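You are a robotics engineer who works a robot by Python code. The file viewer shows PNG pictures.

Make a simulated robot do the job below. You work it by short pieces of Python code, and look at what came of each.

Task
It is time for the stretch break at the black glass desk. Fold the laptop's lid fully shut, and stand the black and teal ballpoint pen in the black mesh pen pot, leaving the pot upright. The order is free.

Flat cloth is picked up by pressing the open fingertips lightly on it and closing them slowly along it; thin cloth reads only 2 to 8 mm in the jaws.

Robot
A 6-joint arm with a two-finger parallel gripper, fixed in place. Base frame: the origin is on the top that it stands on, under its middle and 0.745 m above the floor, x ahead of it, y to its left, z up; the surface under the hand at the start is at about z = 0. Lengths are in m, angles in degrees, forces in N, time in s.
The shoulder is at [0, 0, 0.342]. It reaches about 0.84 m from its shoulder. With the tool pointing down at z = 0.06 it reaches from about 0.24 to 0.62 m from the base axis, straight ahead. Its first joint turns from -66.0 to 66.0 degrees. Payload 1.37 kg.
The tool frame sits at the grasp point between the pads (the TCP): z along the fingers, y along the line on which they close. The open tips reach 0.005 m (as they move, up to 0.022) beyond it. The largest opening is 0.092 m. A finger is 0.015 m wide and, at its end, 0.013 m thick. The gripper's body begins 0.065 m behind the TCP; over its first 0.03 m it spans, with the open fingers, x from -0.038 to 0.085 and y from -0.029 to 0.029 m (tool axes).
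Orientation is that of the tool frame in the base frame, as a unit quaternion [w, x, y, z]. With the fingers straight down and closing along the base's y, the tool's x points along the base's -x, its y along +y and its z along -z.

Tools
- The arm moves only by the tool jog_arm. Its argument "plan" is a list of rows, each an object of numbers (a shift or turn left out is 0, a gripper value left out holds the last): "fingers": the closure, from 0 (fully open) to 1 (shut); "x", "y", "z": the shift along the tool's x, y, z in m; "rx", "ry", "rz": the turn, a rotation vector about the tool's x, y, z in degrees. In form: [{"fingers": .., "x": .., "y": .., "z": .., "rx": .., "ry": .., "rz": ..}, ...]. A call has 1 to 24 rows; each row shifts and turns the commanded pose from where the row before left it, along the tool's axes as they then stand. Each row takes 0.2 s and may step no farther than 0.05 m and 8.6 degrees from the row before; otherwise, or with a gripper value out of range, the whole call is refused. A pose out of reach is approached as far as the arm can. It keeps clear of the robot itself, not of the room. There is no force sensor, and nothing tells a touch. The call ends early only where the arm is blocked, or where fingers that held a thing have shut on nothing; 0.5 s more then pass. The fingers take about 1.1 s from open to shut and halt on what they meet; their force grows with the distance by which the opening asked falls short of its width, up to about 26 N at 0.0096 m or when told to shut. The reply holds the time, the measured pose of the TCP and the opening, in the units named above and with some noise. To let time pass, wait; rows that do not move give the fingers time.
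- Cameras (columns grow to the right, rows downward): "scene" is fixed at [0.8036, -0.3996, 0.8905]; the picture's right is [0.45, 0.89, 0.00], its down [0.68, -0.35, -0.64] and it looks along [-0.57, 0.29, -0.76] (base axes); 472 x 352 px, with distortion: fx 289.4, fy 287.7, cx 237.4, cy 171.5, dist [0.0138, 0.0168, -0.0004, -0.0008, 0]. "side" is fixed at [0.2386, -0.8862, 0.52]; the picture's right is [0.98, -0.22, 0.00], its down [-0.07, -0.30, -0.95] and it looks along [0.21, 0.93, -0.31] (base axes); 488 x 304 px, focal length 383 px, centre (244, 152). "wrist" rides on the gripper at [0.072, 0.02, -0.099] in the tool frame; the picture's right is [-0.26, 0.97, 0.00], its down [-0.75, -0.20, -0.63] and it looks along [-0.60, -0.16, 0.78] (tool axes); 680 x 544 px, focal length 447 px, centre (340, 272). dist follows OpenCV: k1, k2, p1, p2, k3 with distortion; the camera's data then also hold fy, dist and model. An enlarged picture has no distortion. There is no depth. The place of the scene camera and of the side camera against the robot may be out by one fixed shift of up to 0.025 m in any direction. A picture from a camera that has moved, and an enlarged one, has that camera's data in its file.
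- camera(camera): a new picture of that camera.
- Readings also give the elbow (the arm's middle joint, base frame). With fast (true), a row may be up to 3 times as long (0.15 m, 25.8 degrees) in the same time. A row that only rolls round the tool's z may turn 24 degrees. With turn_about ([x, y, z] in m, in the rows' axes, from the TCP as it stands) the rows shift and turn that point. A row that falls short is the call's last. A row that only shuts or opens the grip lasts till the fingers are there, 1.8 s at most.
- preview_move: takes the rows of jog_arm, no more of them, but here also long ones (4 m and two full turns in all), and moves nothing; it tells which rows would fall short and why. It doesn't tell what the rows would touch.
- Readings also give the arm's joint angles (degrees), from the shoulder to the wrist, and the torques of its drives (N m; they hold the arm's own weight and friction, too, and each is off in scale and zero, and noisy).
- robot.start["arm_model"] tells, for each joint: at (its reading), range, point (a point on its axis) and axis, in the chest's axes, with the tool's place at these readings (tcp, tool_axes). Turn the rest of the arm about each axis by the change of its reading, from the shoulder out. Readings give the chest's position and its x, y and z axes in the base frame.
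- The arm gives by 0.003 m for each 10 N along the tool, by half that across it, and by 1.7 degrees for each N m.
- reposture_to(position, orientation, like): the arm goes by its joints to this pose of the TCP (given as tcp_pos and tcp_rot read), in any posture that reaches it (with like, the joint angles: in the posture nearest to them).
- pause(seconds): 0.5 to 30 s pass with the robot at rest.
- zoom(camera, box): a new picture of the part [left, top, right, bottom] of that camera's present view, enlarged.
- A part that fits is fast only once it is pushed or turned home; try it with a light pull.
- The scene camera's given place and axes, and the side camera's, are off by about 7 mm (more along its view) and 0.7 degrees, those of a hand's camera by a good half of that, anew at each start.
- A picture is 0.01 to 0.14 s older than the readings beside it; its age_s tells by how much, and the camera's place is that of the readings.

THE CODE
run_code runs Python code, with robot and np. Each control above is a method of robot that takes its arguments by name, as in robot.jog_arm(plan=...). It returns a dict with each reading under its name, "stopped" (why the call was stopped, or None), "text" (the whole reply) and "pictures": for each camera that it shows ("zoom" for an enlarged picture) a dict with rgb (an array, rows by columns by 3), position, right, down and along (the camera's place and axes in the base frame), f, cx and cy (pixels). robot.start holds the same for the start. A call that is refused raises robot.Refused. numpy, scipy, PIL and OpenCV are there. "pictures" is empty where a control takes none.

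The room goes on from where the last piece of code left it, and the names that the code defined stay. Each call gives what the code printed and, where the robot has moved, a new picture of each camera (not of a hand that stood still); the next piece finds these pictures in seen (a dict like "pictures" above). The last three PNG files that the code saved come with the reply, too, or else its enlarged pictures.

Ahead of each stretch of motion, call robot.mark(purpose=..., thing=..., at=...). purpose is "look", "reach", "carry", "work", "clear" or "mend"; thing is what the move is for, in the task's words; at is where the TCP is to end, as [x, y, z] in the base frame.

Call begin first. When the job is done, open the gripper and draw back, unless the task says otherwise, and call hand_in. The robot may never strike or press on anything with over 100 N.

Request:
begin()

```text
The code runs in /workdir/runs/start0.
time: 0.0
tcp_pos: [0.3077, -0.3401, 0.4666]
tcp_rot: [0.0, 0.0, 1.0, -0.001]
width: 0.0923
joint angles: [47.8, 24.4, 0.0, 70.7, 0.0, 84.9, -47.8]
joint torques: [-0.57, -8.08, -0.04, -3.24, 0.11, 0.06, -0.1]
elbow: [0.1195, -0.1312, 0.6558]
chest position: [-0.0007, -0.0002, 0.341]
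chest axes: [[1.0, 0.0, 0.0], [0.0, 1.0, 0.0], [0.0, 0.0, 1.0]]
at 0 s; pictures: scene, wrist, side
```

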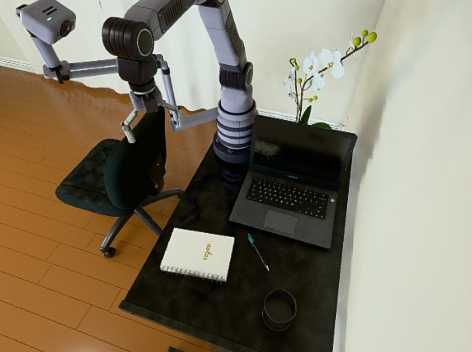

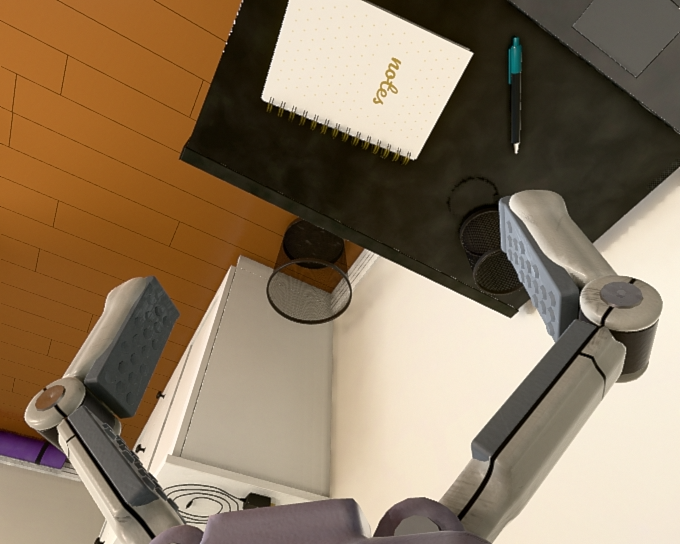

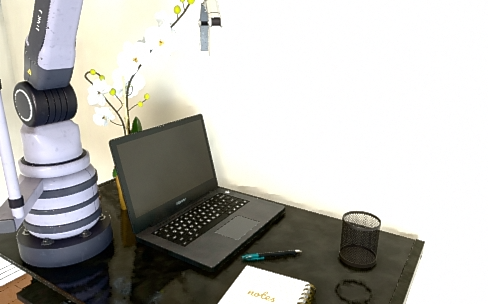

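```python
import json
from PIL import Image
s=robot.start
print({k:v for k,v in s.items() if k not in('pictures',)})
for k,p in s['pictures'].items():
    print(k,{a:b for a,b in p.items() if a!='rgb'})
def Z(cam,box,name=None):
    r=robot.zoom(camera=cam,box=box)
    p=r['pictures']['zoom']
    print(p['rgb'].shape,{a:b for a,b in p.items() if a!='rgb'})
    if name: Image.fromarray(p['rgb']).save(name)
    return p
z1=Z('scene',[210,90,380,260],'z1.png')
z2=Z('side',[95,100,305,285],'z2.png')
z3=Z('scene',[220,220,330,340],'z3.png')
```

```text
{'stopped': None, 'text': 'time: 0.0\ntcp_pos: [0.3077, -0.3401, 0.4666]\ntcp_rot: [0.0, 0.0, 1.0, -0.001]\nwidth: 0.0923\njoint angles: [47.8, 24.4, 0.0, 70.7, 0.0, 84.9, -47.8]\njoint torques: [-0.57, -8.08, -0.04, -3.24, 0.11, 0.06, -0.1]\nelbow: [0.1195, -0.1312, 0.6558]\nchest position: [-0.0007, -0.0002, 0.341]\nchest axes: [[1.0, 0.0, 0.0], [0.0, 1.0, 0.0], [0.0, 0.0, 1.0]]', 'time': 0.0, 'tcp_pos': [0.3077, -0.3401, 0.4666], 'tcp_rot': [0.0, 0.0, 1.0, -0.001], 'width': 0.0923, 'joint angles': [47.8, 24.4, 0.0, 70.7, 0.0, 84.9, -47.8], 'joint torques': [-0.57, -8.08, -0.04, -3.24, 0.11, 0.06, -0.1], 'elbow': [0.1195, -0.1312, 0.6558], 'chest position': [-0.0007, -0.0002, 0.341], 'chest axes': [[1.0, 0.0, 0.0], [0.0, 1.0, 0.0], [0.0, 0.0, 1.0]], 'arm_model': {'at': [47.83, 24.39, 0.0, 70.74, 0.01, 84.86, -47.84], 'range': [[-64.0, 64.0], [-84.0, 118.0], [0.0, 0.0], [2.0, 147.0], [-164.0, 164.0], [-115.0, 115.0], [-172.0, 172.0]], 'point': [[0.0, 0.0, -0.122], [0.0, 0.0, 0.0], [0.0298, -0.0329, 0.0979], [0.118, -0.1303, 0.3138], [0.1801, -0.1988, 0.3361], [0.3081, -0.3402, 0.319], [0.3081, -0.3402, 0.251]], 'axis': [[0.0, 0.0, -1.0], [0.7411, 0.6714, 0.0], [0.0, 0.0, 0.0], [0.7411, 0.6714, 0.0], [0.6687, -0.7382, -0.0895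], [0.7411, 0.6714, 0.0001], [0.0002, -0.0001, -1.0]], 'slides': [False, False, False, False, False, False, False], 'tcp': [0.3082, -0.3402, 0.125], 'tool_axes': [[-1.0, -0.0001, -0.0002], [-0.0001, 1.0, -0.0001], [0.0002, -0.0001, -1.0]]}}
scene {'position': array([ 0.8036, -0.3996,  0.8905]), 'right': array([0.4539, 0.891 , 0.    ]), 'down': array([ 0.6815, -0.3472, -0.6442]), 'along': array([-0.574 ,  0.2924, -0.7649]), 'f': 289.4, 'cx': 237.4, 'cy': 171.5, 'fy': 287.7, 'dist': array([ 0.0138,  0.0168, -0.0004, -0.0008,  0.    ]), 'model': 'radial', 'age_s': 0.107}
wrist {'position': array([ 0.2354, -0.3208,  0.5658]), 'right': array([ 2.612e-01,  9.653e-01, -8.000e-04]), 'down': array([ 0.7544, -0.2036,  0.6241]), 'along': array([ 0.6023, -0.1636, -0.7814]), 'f': 447.3, 'cx': 340.0, 'cy': 272.0, 'age_s': 0.035}
side {'position': array([ 0.2386, -0.8862,  0.52  ]), 'right': array([ 0.976 , -0.2178,  0.    ]), 'down': array([-0.0679, -0.3043, -0.9501]), 'along': array([ 0.207 ,  0.9273, -0.3118]), 'f': 382.9, 'cx': 244.0, 'cy': 152.0, 'age_s': 0.11}
(351, 472, 3) {'position': array([ 0.8036, -0.3996,  0.8905]), 'right': array([0.4539, 0.891 , 0.    ]), 'down': array([ 0.6815, -0.3472, -0.6442]), 'along': array([-0.574 ,  0.2924, -0.7649]), 'f': 594.9, 'cx': 117.9, 'cy': 168.0, 'age_s': 0.107}
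(304, 488, 3) {'position': array([ 0.2386, -0.8862,  0.52  ]), 'right': array([ 0.976 , -0.2178,  0.    ]), 'down': array([-0.0679, -0.3043, -0.9501]), 'along': array([ 0.207 ,  0.9273, -0.3118]), 'f': 629.2, 'cx': 316.3, 'cy': 85.4, 'age_s': 0.11}
(351, 472, 3) {'position': array([ 0.8036, -0.3996,  0.8905]), 'right': array([0.4539, 0.891 , 0.    ]), 'down': array([ 0.6815, -0.3472, -0.6442]), 'along': array([-0.574 ,  0.2924, -0.7649]), 'f': 847.9, 'cx': 125.9, 'cy': -142.8, 'age_s': 0.107}
at 0 s; pictures: z1.png, z2.png, z3.png
```

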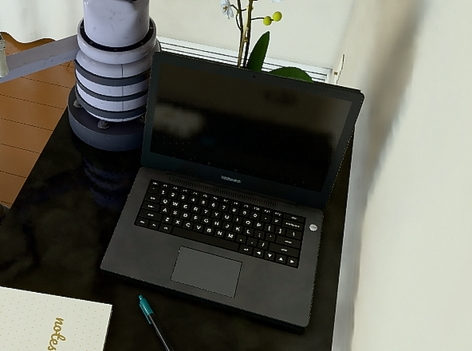

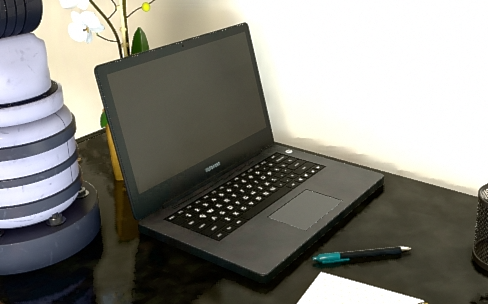

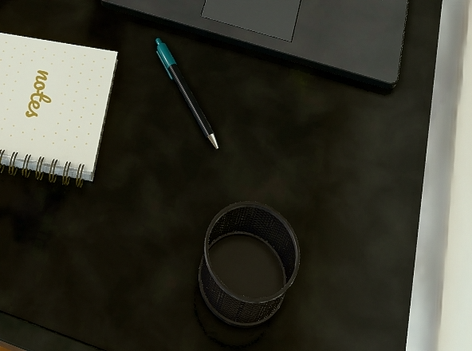

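```python
import cv2
def ray(p,u,v):
    if 'dist' in p and p.get('dist') is not None:
        K=np.array([[p['f'],0,p['cx']],[0,p.get('fy',p['f']),p['cy']],[0,0,1]])
        x,y=cv2.undistortPoints(np.array([[[u,v]]],float),K,np.array(p['dist']))[0,0]
    else:
        x=(u-p['cx'])/p['f'];y=(v-p['cy'])/p.get('fy',p['f'])
    d=np.array(p['along'])+x*np.array(p['right'])+y*np.array(p['down'])
    return np.array(p['position'],float),d/np.linalg.norm(d)
def onz(p,u,v,z=0):
    o,d=ray(p,u,v);return o+d*(z-o[2])/d[2]
def proj(p,X):
    d=np.array(X)-p['position'];z=d@p['along']
    x,y=d@p['right']/z,d@p['down']/z
    if p.get('dist') is not None:
        k1,k2,p1,p2,k3=p['dist'];r2=x*x+y*y;s=1+k1*r2+k2*r2*r2
        x,y=x*s+2*p1*x*y+p2*(r2+2*x*x),y*s+p1*(r2+2*y*y)+2*p2*x*y
    return np.array([p['cx']+p['f']*x,p['cy']+p.get('fy',p['f'])*y])
def tri(*obs):
    A=np.zeros((3,3));b=np.zeros(3);R=[]
    for p,u,v in obs:
        o,d=ray(p,u,v);M=np.eye(3)-np.outer(d,d);A+=M;b+=M@o;R.append((o,M))
    X=np.linalg.solve(A,b)
    return X.round(4),[round(float(np.linalg.norm(M@(X-o))),4) for o,M in R]
def ZZ(cam,box,name,sc=2,gam=1):
    r=robot.zoom(camera=cam,box=box);p=dict(r['pictures']['zoom'])
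    im=p['rgb']
    if gam!=1: im=(255*(im/255.)**gam).astype(np.uint8)
    im=cv2.resize(im,None,fx=sc,fy=sc,interpolation=cv2.INTER_CUBIC)
    p['f']*=sc;p['cx']=p['cx']*sc;p['cy']=p['cy']*sc;p['rgb']=im
    Image.fromarray(im).save(name);return p
pa=ZZ('scene',[230,222,290,282],'a.png',gam=.7)
pb=ZZ('side',[232,230,312,280],'b.png',gam=.8)
pc=ZZ('wrist',[440,25,600,165],'c.png',sc=1,gam=.7)
for p in (pa,pb,pc):print(p['rgb'].shape,p['f'],p['cx'],p['cy'])
```

```text
(702, 944, 3) 3375.6 208.4 -592.4
(608, 976, 3) 4656.0 147.6 -948.4
(544, 680, 3) 1738.2 -359.4 959.8
at 0 s; pictures: a.png, b.png, c.png
```

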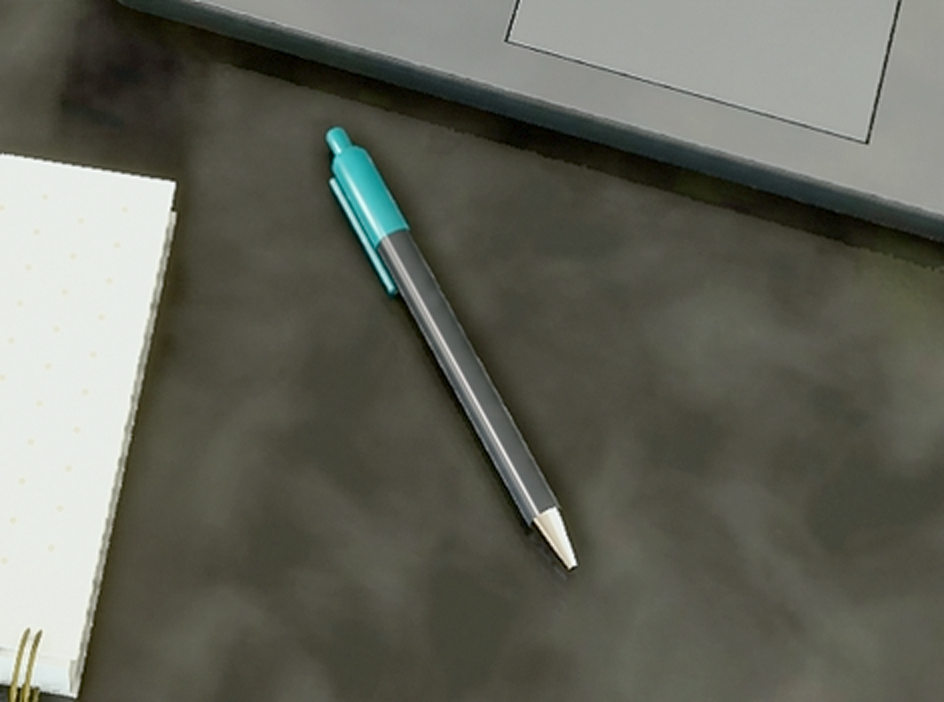

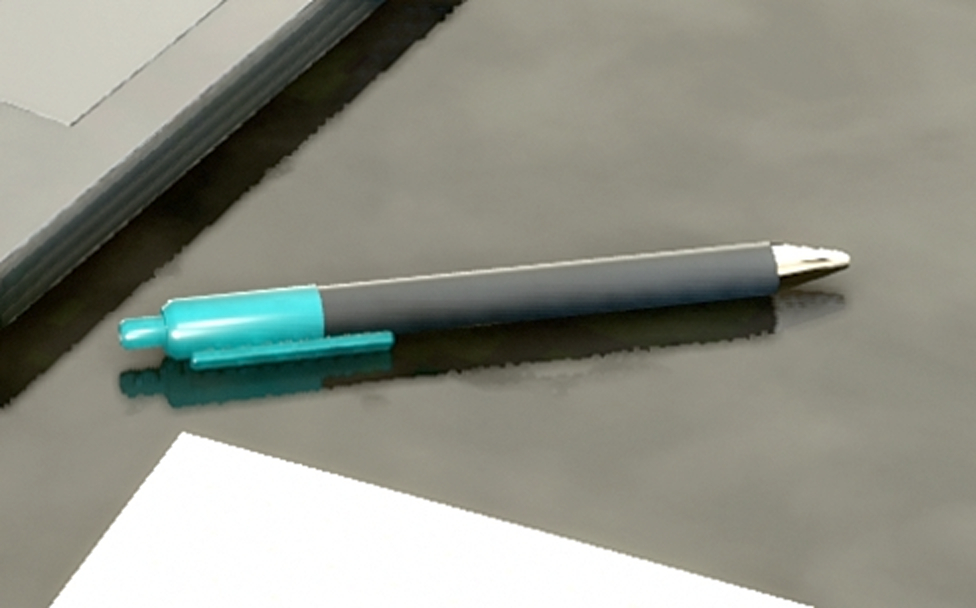

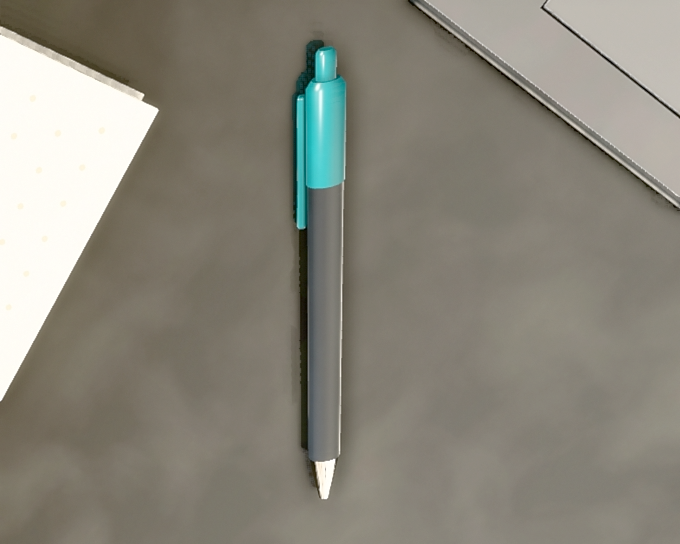

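```python
F={'button':[(pa,334,129),(pb,119,334),(pc,327,47)],
'tip':[(pa,573,568),(pb,850,259),(pc,324,498)],
'notecorner':[(pa,175,182),(pb,184,433),(pc,158,109)],
'padcorner':[(pa,506,41),(pb,72,125),(pc,542,8)]}
for k,o in F.items():
    print(k,tri(*o),tri(o[0],o[1]),[onz(*x,0.006).round(4) for x in o])
pd=ZZ('scene',[250,280,310,340],'a.png',gam=.7)
pe=ZZ('side',[320,200,400,304],'b.png',gam=.8)
pf=ZZ('wrist',[430,160,570,320],'c.png',sc=1,gam=.7)
```

```text
button (array([ 0.3967, -0.1549,  0.0149]), [0.007, 0.0072, 0.0085]) (array([ 0.4011, -0.1536,  0.0185]), [0.0052, 0.0052]) [array([ 0.4004, -0.1533,  0.006 ]), array([ 0.402, -0.129,  0.006]), array([ 0.3915, -0.1571,  0.006 ])]
tip (array([ 0.539 , -0.1589,  0.0132]), [0.0059, 0.0076, 0.0088]) (array([ 0.543 , -0.1588,  0.0189]), [0.0043, 0.0043]) [array([ 0.5429, -0.1581,  0.006 ]), array([ 0.5486, -0.1352,  0.006 ]), array([ 0.5335, -0.1613,  0.006 ])]
notecorner (array([ 0.397 , -0.206 ,  0.0281]), [0.007, 0.007, 0.0085]) (array([ 0.4016, -0.2047,  0.0316]), [0.005, 0.005]) [array([ 0.3945, -0.202 ,  0.006 ]), array([ 0.407, -0.163,  0.006]), array([ 0.3954, -0.2058,  0.006 ])]
padcorner (array([ 0.3993, -0.1   ,  0.0261]), [0.0072, 0.0077, 0.0087]) (array([ 0.4038, -0.0991,  0.0302]), [0.0056, 0.0056]) [array([ 0.3981, -0.0942,  0.006 ]), array([ 0.4085, -0.0528,  0.006 ]), array([ 0.3972, -0.0974,  0.006 ])]
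at 0 s; pictures: a.png, b.png, c.png
```

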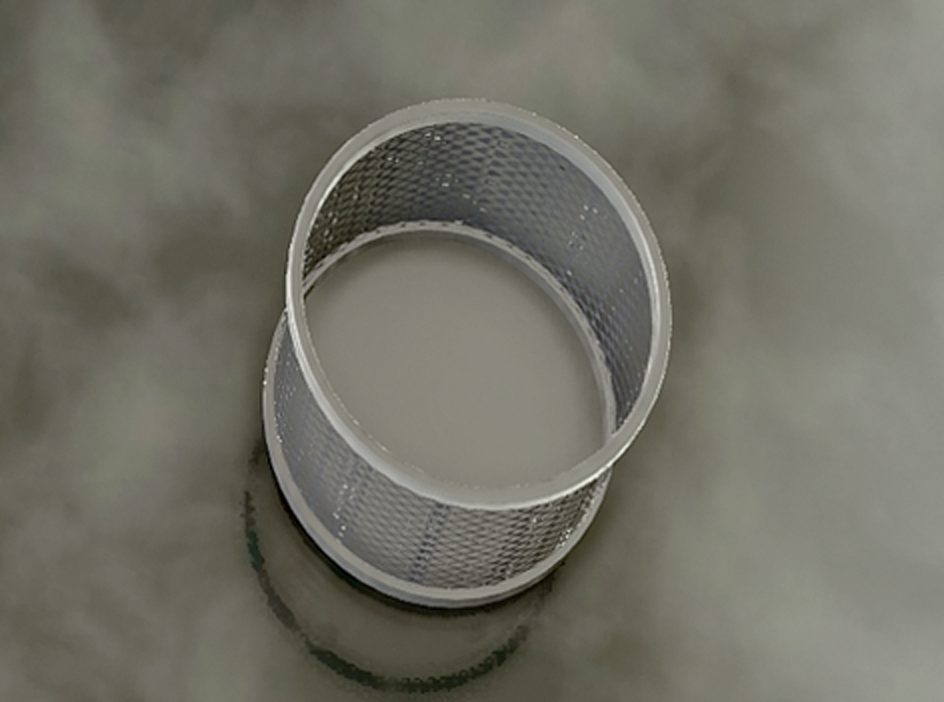

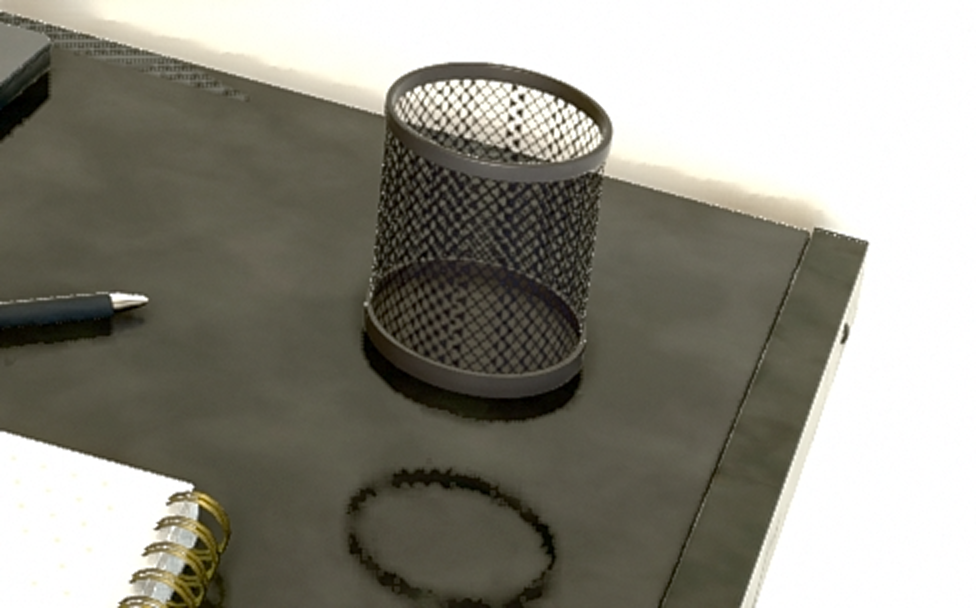

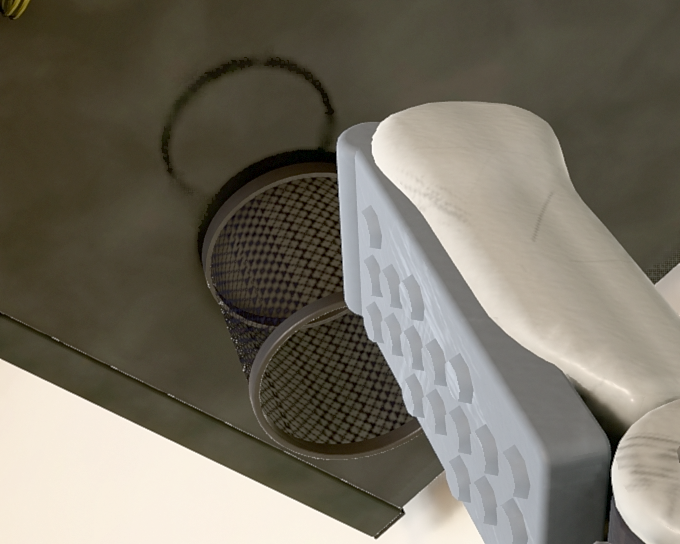

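```python
pg=ZZ('scene',[225,105,365,255],'a.png',sc=3,gam=.6)
ph=ZZ('side',[100,105,295,280],'b.png',sc=3,gam=.7)
pi_=ZZ('wrist',[490,0,680,160],'c.png',sc=1,gam=.7)
```

```text
at 0 s; pictures: a.png, b.png, c.png
```

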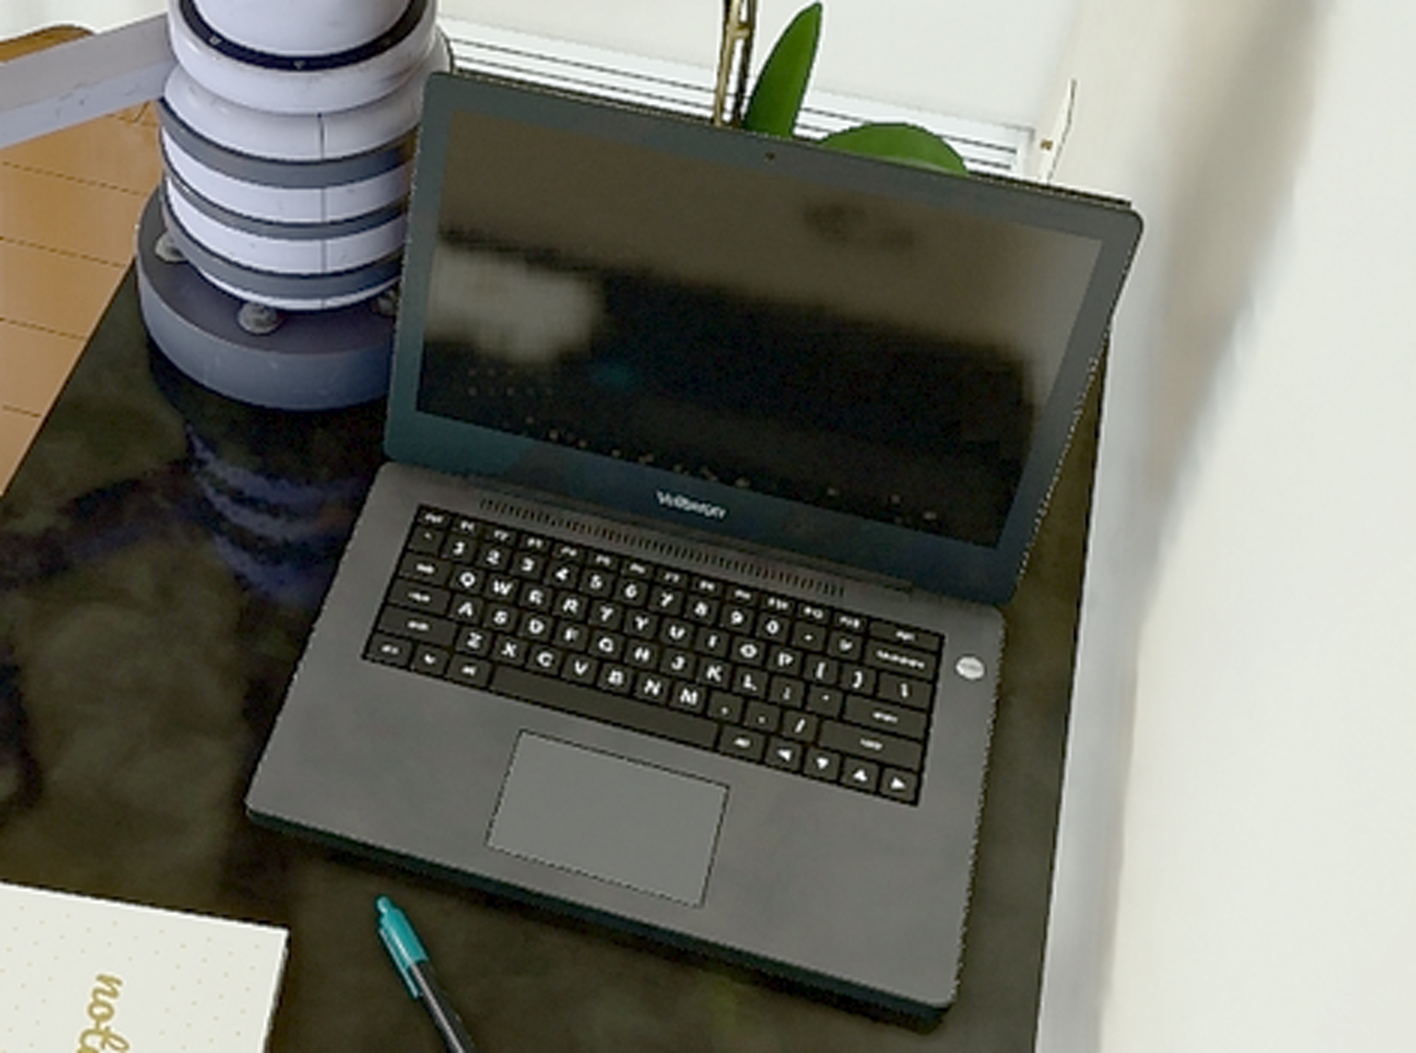

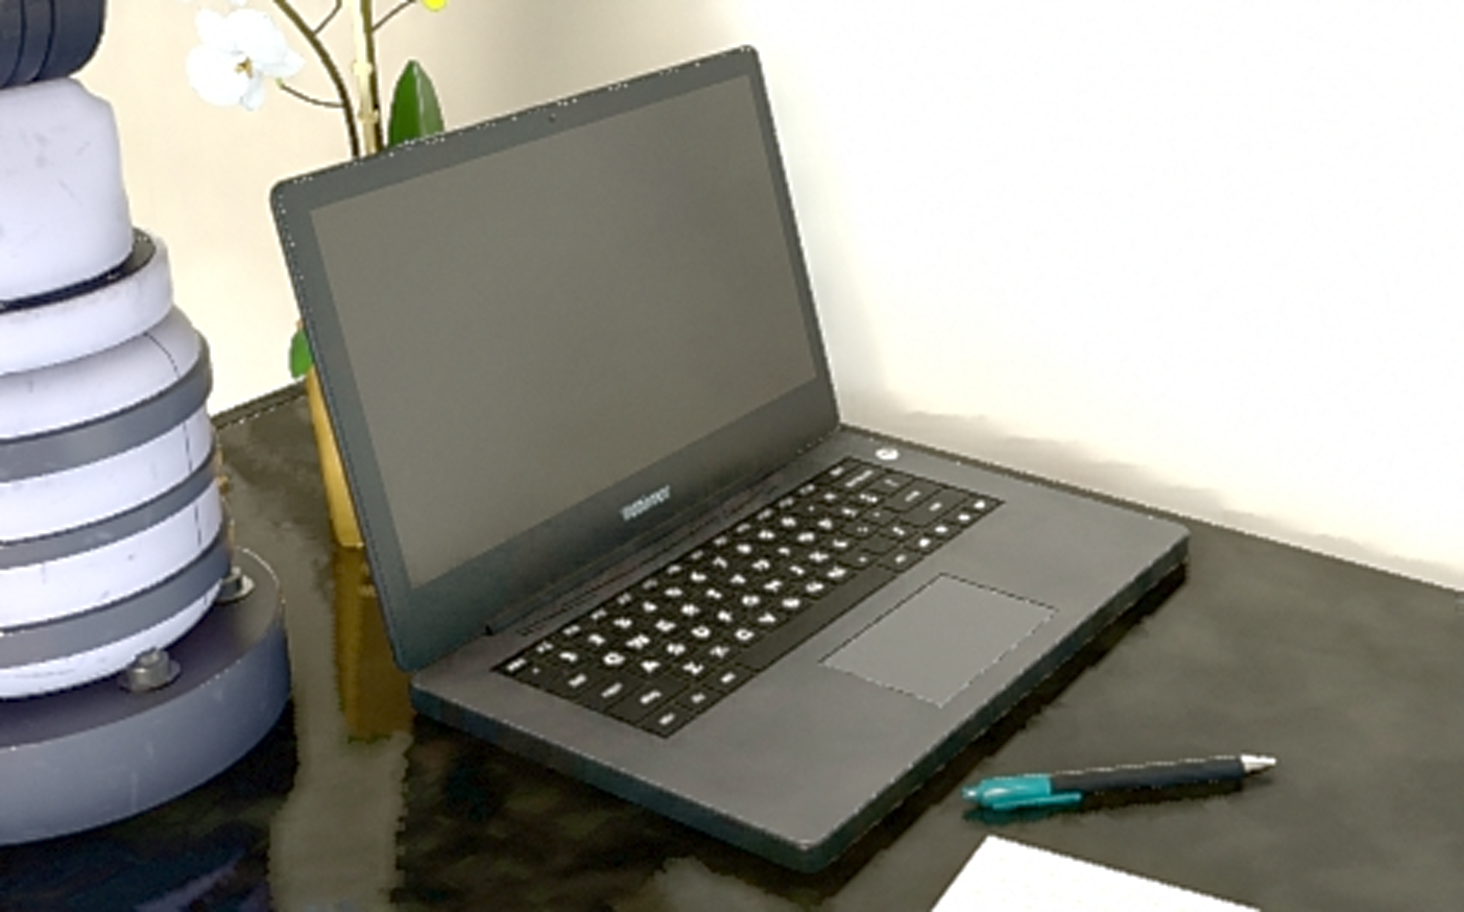

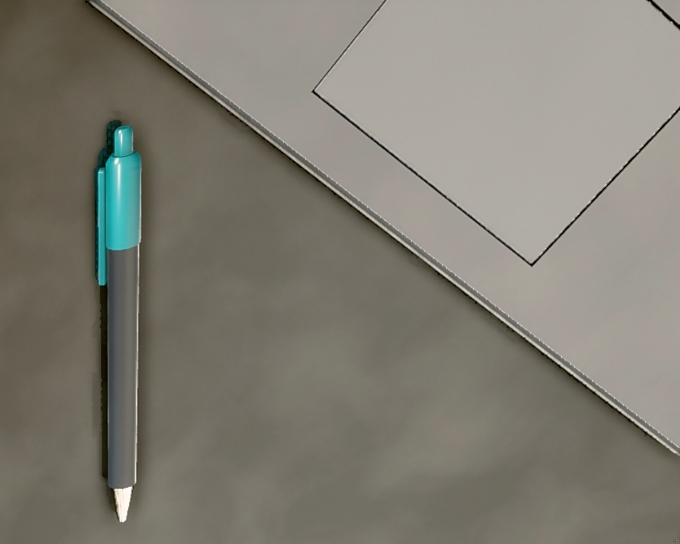

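```python
F.update({'scrTL':[(pg,451,110),(ph,310,211)],'scrTR':[(pg,1102,240),(ph,748,75)],
'scrBL':[(pg,415,410),(ph,413,589)],'scrBR':[(pg,998,548),(ph,817,377)],
'cam':[(pg,770,156),(ph,553,118)],'power':[(pg,970,667),(ph,887,454)],
'kbTL':[(pg,419,505),(ph,492,669)],'kbBL':[(pg,361,659),(ph,667,738)],'kbBR':[(pg,918,805),(ph,1005,502)],'kbTR':[(pg,945,634),(ph,848,457)],
'padTL':[(pg,521,730),(ph,820,661)],'padTR':[(pg,729,786),(ph,941,573)],'padBR':[(pg,701,906),(ph,1058,609),(pi_,532,265)],'padBL':[(pg,487,847),(ph,939,707),(pi_,313,92)],
'baseFL':[(pg,243,808),(ph,812,851)],'baseFR':[(pg,954,1011),(ph,1194,531)],
'lidTL':[(pg,426,68),(ph,270,186)],'lidTR':[(pg,1146,211),(ph,756,42)],
})
for k,o in F.items(): print(k,tri(*o[:2]))
pj=ZZ('scene',[100,80,200,160],'a.png',sc=2,gam=.8)
pk=ZZ('side',[170,0,250,70],'b.png',sc=2,gam=1.3)
pl=ZZ('side',[0,170,130,290],'c.png',sc=2,gam=.7)
```

```text
button (array([ 0.4011, -0.1536,  0.0185]), [0.0052, 0.0052])
tip (array([ 0.543 , -0.1588,  0.0189]), [0.0043, 0.0043])
notecorner (array([ 0.4016, -0.2047,  0.0316]), [0.005, 0.005])
padcorner (array([ 0.4038, -0.0991,  0.0302]), [0.0056, 0.0056])
scrTL (array([0.1388, 0.0173, 0.2476]), [0.0083, 0.0083])
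scrTR (array([0.3602, 0.2366, 0.2501]), [0.0064, 0.0064])
scrBL (array([ 0.1694, -0.0107,  0.0692]), [0.0074, 0.0074])
scrBR (array([0.3921, 0.2093, 0.0712]), [0.0062, 0.0062])
cam (array([0.2485, 0.1285, 0.2576]), [0.007, 0.007])
power (array([0.4278, 0.1745, 0.033 ]), [0.0064, 0.0064])
kbTL (array([ 0.2027, -0.0246,  0.0306]), [0.0071, 0.0071])
kbBL (array([ 0.279 , -0.1008,  0.0298]), [0.0067, 0.0067])
kbBR (array([0.4811, 0.1001, 0.0317]), [0.0057, 0.0057])
kbTR (array([0.405 , 0.1768, 0.0323]), [0.0064, 0.0064])
padTL (array([ 0.3549, -0.0499,  0.0309]), [0.0062, 0.0062])
padTR (array([0.4294, 0.0246, 0.0312]), [0.0064, 0.0064])
padBR (array([ 0.4785, -0.0251,  0.0315]), [0.0056, 0.0056])
padBL (array([ 0.4032, -0.0974,  0.0277]), [0.0062, 0.0062])
baseFL (array([ 0.3302, -0.1932,  0.0271]), [0.0059, 0.0059])
baseFR (array([0.5745, 0.0484, 0.0293]), [0.0051, 0.0051])
lidTL (array([0.1229, 0.0114, 0.2629]), [0.0071, 0.0071])
lidTR (array([0.3665, 0.2505, 0.2666]), [0.0057, 0.0057])
at 0 s; pictures: a.png, b.png, c.png
```

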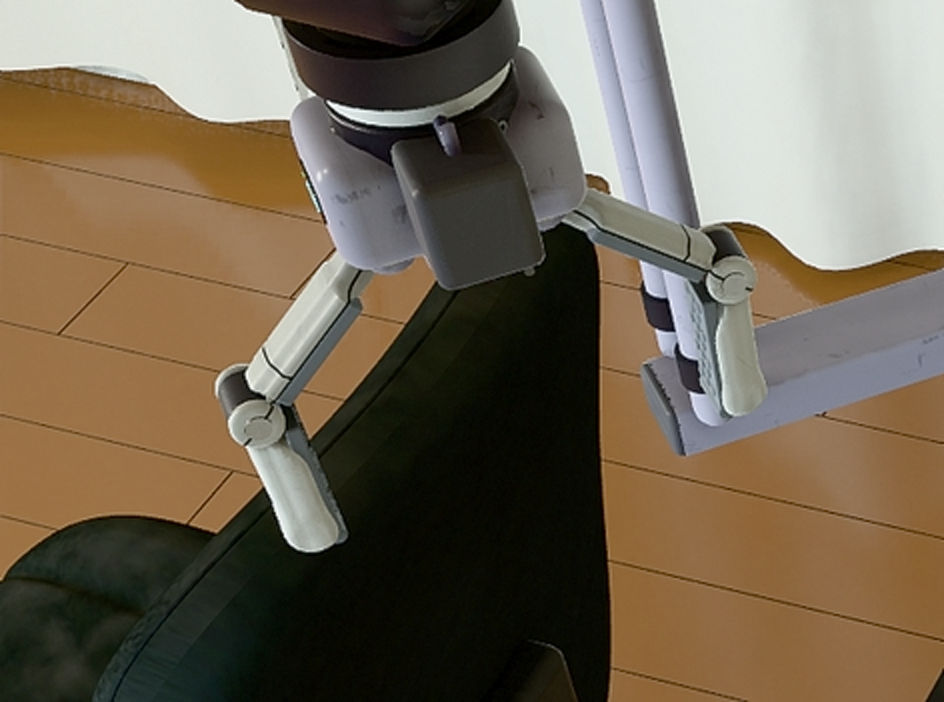

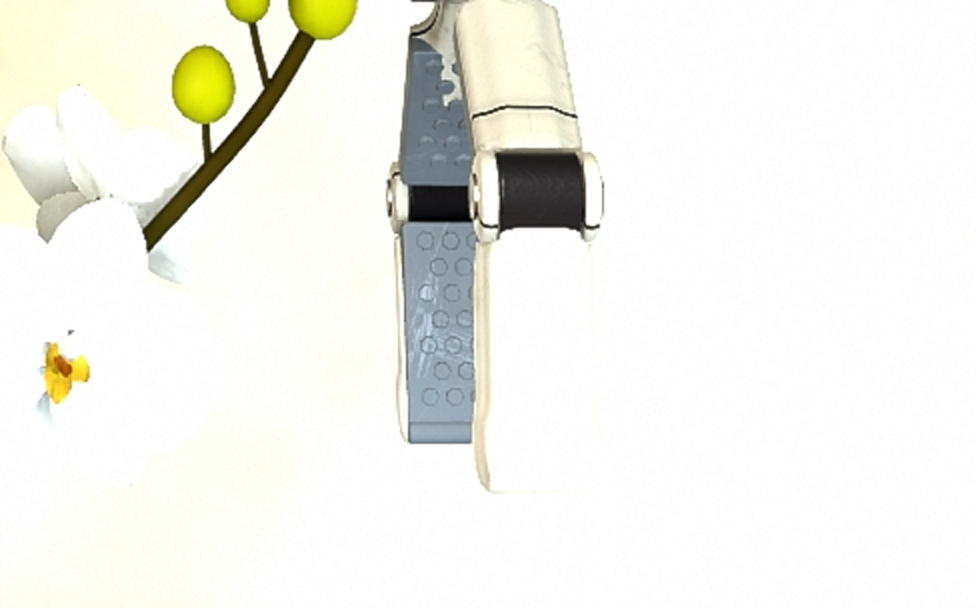

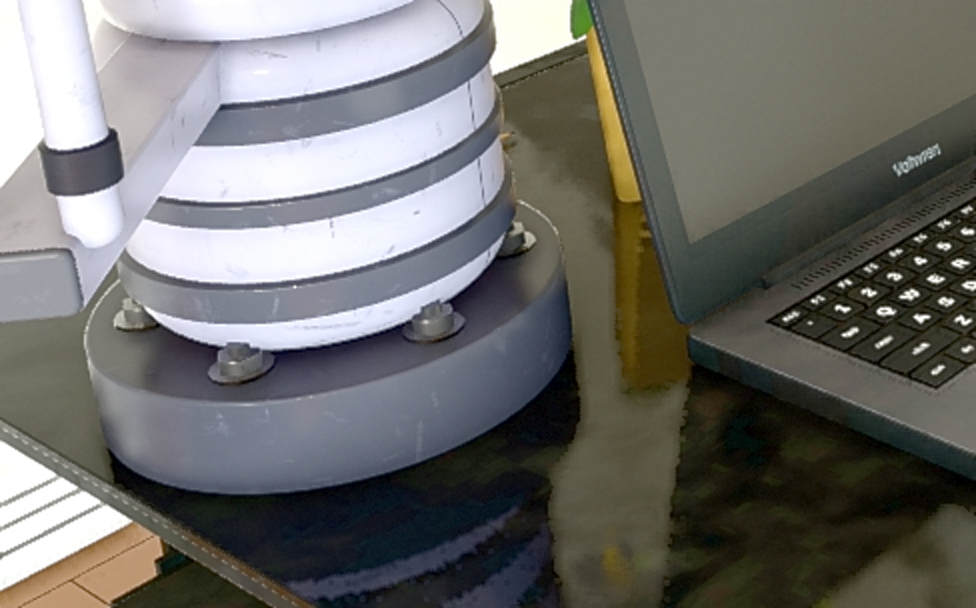

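```python
from scipy.optimize import least_squares
from scipy.spatial.transform import Rotation as Rot
def camname(p):
    if abs(p['position'][2]-0.8905)<1e-3 and abs(p['position'][0]-0.8036)<1e-3: return 'scene'
    if abs(p['position'][1]+0.8862)<1e-3: return 'side'
    return 'wrist'
CAL={k:np.zeros(6) for k in('scene','side','wrist')}
def cal(p,C=None):
    c=(C or CAL)[camname(p)]
    M=np.array([p['right'],p['down'],p['along']]).T
    M2=M@Rot.from_rotvec(c[3:]).as_matrix()
    q=dict(p);q['position']=p['position']+M@c[:3];q['right'],q['down'],q['along']=M2.T
    return q
known=[(pk,408,443,[.3002,-.294,.4616],.002),(pk,540,491,[.3077,-.388,.4616],.002),(pj,345,542,[.315,-.386,.4616],.002),(pj,725,420,[.315,-.294,.4616],.002)]
ring=[(pl,u,v) for u,v in[(108,450),(150,480),(200,491),(260,494),(330,489),(400,474),(470,448),(530,410),(570,355)]]+[(pg,u,v) for u,v in[(160,355),(200,385),(250,404),(310,410),(370,402)]]
F.pop('padcorner',None)
zfix={'button':.006,'tip':.006}
def BA(F,known,ring,zfix,skip=('baseFL','baseFR','lidTL','lidTR')):
    names=[k for k in F if k not in skip]
    X0=np.array([tri(*F[k])[0] for k in names])
    def res(x):
        C={'scene':x[:6],'side':x[6:12],'wrist':x[12:18]};R=x[18];X=x[19:].reshape(-1,3);r=[]
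        for k,(sp,sr) in {'scene':(.011,.5),'side':(.011,.5),'wrist':(.003,.3)}.items():
            r+=list(C[k][:3]/sp)+list(C[k][3:]/np.radians(sr))
        def e(p,u,v,P):
            q=cal(p,C);return (proj(q,P)-[u,v])/q['f']*((P-q['position'])@q['along'])
        for k,P in zip(names,X):
            for p,u,v in F[k]: r+=list(e(p,u,v,P)/.0007)
            if k in zfix: r.append((P[2]-zfix[k])/.001)
        zs=np.array([P[2] for k,P in zip(names,X) if k[:2] in('kb','pa')]);r+=list((zs-zs.mean())/.001)
        for p,u,v,P,sg in known: r+=list(e(p,u,v,np.array(P))/sg)
        for p,u,v in ring: r.append((np.linalg.norm(onz(cal(p,C),u,v,0)[:2])-R)/.003)
        return np.array(r)
    sol=least_squares(res,np.r_[np.zeros(18),.1,X0.ravel()],x_scale=.01)
    x=sol.x;print('cost',sol.cost,len(sol.fun),len(x),'R',x[18])
    return {'scene':x[:6],'side':x[6:12],'wrist':x[12:18]}
CAL=BA(F,known,ring,zfix)
for k,c in CAL.items():print(k,c[:3].round(4),np.degrees(c[3:]).round(2))
P={}
for k,o in F.items():
    t=tri(*[(cal(p),u,v) for p,u,v in o]);P[k]=t[0];print(k,t)
# pot
top=[(pd,u,v) for u,v in[(470,98),(560,122),(640,205),(672,320),(640,430),(560,492),(400,478),(310,380),(286,280),(320,175),(390,116)]]+[(pe,u,v) for u,v in[(386,105),(420,71),(480,62),(550,75),(600,105),(612,135)]]+[(pf,u,v) for u,v in[(250,395),(275,440),(330,460),(390,450)]]
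def rr(x): return [np.linalg.norm(onz(cal(p),u,v,x[2])[:2]-x[:2])-x[3] for p,u,v in top]
so=least_squares(rr,[.65,-.25,.1,.045]);print(so.x,np.round(so.fun,4))
bot=[(pd,u,v) for u,v in[(264,400),(290,500),(350,570),(450,607),(540,577),(595,510)]]+[(pe,u,v) for u,v in[(368,335),(420,378),(500,397),(560,388)]]
def rr(x): return [np.linalg.norm(onz(cal(p),u,v,0.001)[:2]-x[:2])-x[2] for p,u,v in bot]
so2=least_squares(rr,[.65,-.25,.045]);print(so2.x,np.round(so2.fun,4))
```

```text
cost 13.119323262171763 128 70 R 0.10219356529444659
scene [0.0023 0.0024 0.016 ] [ 0.26 -0.43  0.02]
side [-0.0038  0.0175  0.0132] [-0.15 -0.08 -0.35]
wrist [ 0.0022 -0.0005  0.0022] [ 0.02  0.02 -0.05]
button (array([ 0.3923, -0.1555,  0.0058]), [0.0003, 0.0004, 0.0003])
tip (array([ 0.5333, -0.1599,  0.0059]), [0.0002, 0.0002, 0.0002])
notecorner (array([ 0.3928, -0.2066,  0.0191]), [0.0004, 0.0005, 0.0005])
scrTL (array([0.1309, 0.017 , 0.2311]), [0.0006, 0.0006])
scrTR (array([0.3505, 0.2375, 0.2321]), [0.0002, 0.0002])
scrBL (array([ 0.1622, -0.0133,  0.0552]), [0.0001, 0.0001])
scrBR (array([0.3824, 0.2077, 0.0553]), [0.0003, 0.0003])
cam (array([0.2396, 0.1289, 0.2402]), [0.0001, 0.0001])
power (array([0.4181, 0.1725, 0.0178]), [0.0001, 0.0001])
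kbTL (array([ 0.1954, -0.0275,  0.0173]), [0.0002, 0.0002])
kbBL (array([ 0.2713, -0.1033,  0.017 ]), [0.0002, 0.0002])
kbBR (array([0.4712, 0.0985, 0.0168]), [0.0001, 0.0001])
kbTR (array([0.3954, 0.1746, 0.0171]), [0.0, 0.0])
padTL (array([ 0.3463, -0.0521,  0.0173]), [0.0001, 0.0001])
padTR (array([0.4201, 0.0228, 0.0169]), [0.0005, 0.0005])
padBR (array([ 0.469 , -0.0262,  0.0173]), [0.0004, 0.0001, 0.0004])
padBL (array([ 0.3947, -0.0996,  0.0148]), [0.0004, 0.0008, 0.0005])
baseFL (array([ 0.3224, -0.1954,  0.015 ]), [0.0, 0.0])
baseFR (array([0.5641, 0.0473, 0.0144]), [0.0001, 0.0001])
lidTL (array([0.1151, 0.0112, 0.2464]), [0.0007, 0.0007])
lidTR (array([0.3567, 0.2516, 0.2484]), [0.0008, 0.0008])
[ 0.65121264 -0.20334523  0.09824519  0.04123687] [ 0.0004  0.001   0.0003 -0.     -0.0002 -0.0007 -0.0004 -0.0003  0.0002
 -0.0002 -0.0002  0.0004 -0.002  -0.0002  0.0001 -0.0013 -0.0012  0.0005
  0.0003  0.0017  0.0018]
[ 0.65121828 -0.20253874  0.04037842] [ 0.0007  0.     -0.0002  0.0001 -0.0003  0.      0.0004 -0.0008 -0.0006
  0.0006]
at 0 s; pictures: none, as the robot has not moved
```

```python
pm=ZZ('scene',[270,20,390,140],'a.png',sc=2,gam=1.2)
pn=ZZ('side',[70,0,220,150],'b.png',sc=3,gam=2)
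po=ZZ('scene',[0,0,270,170],'c.png',sc=3,gam=.8)
```

```text
at 0 s; pictures: a.png, b.png, c.png
```

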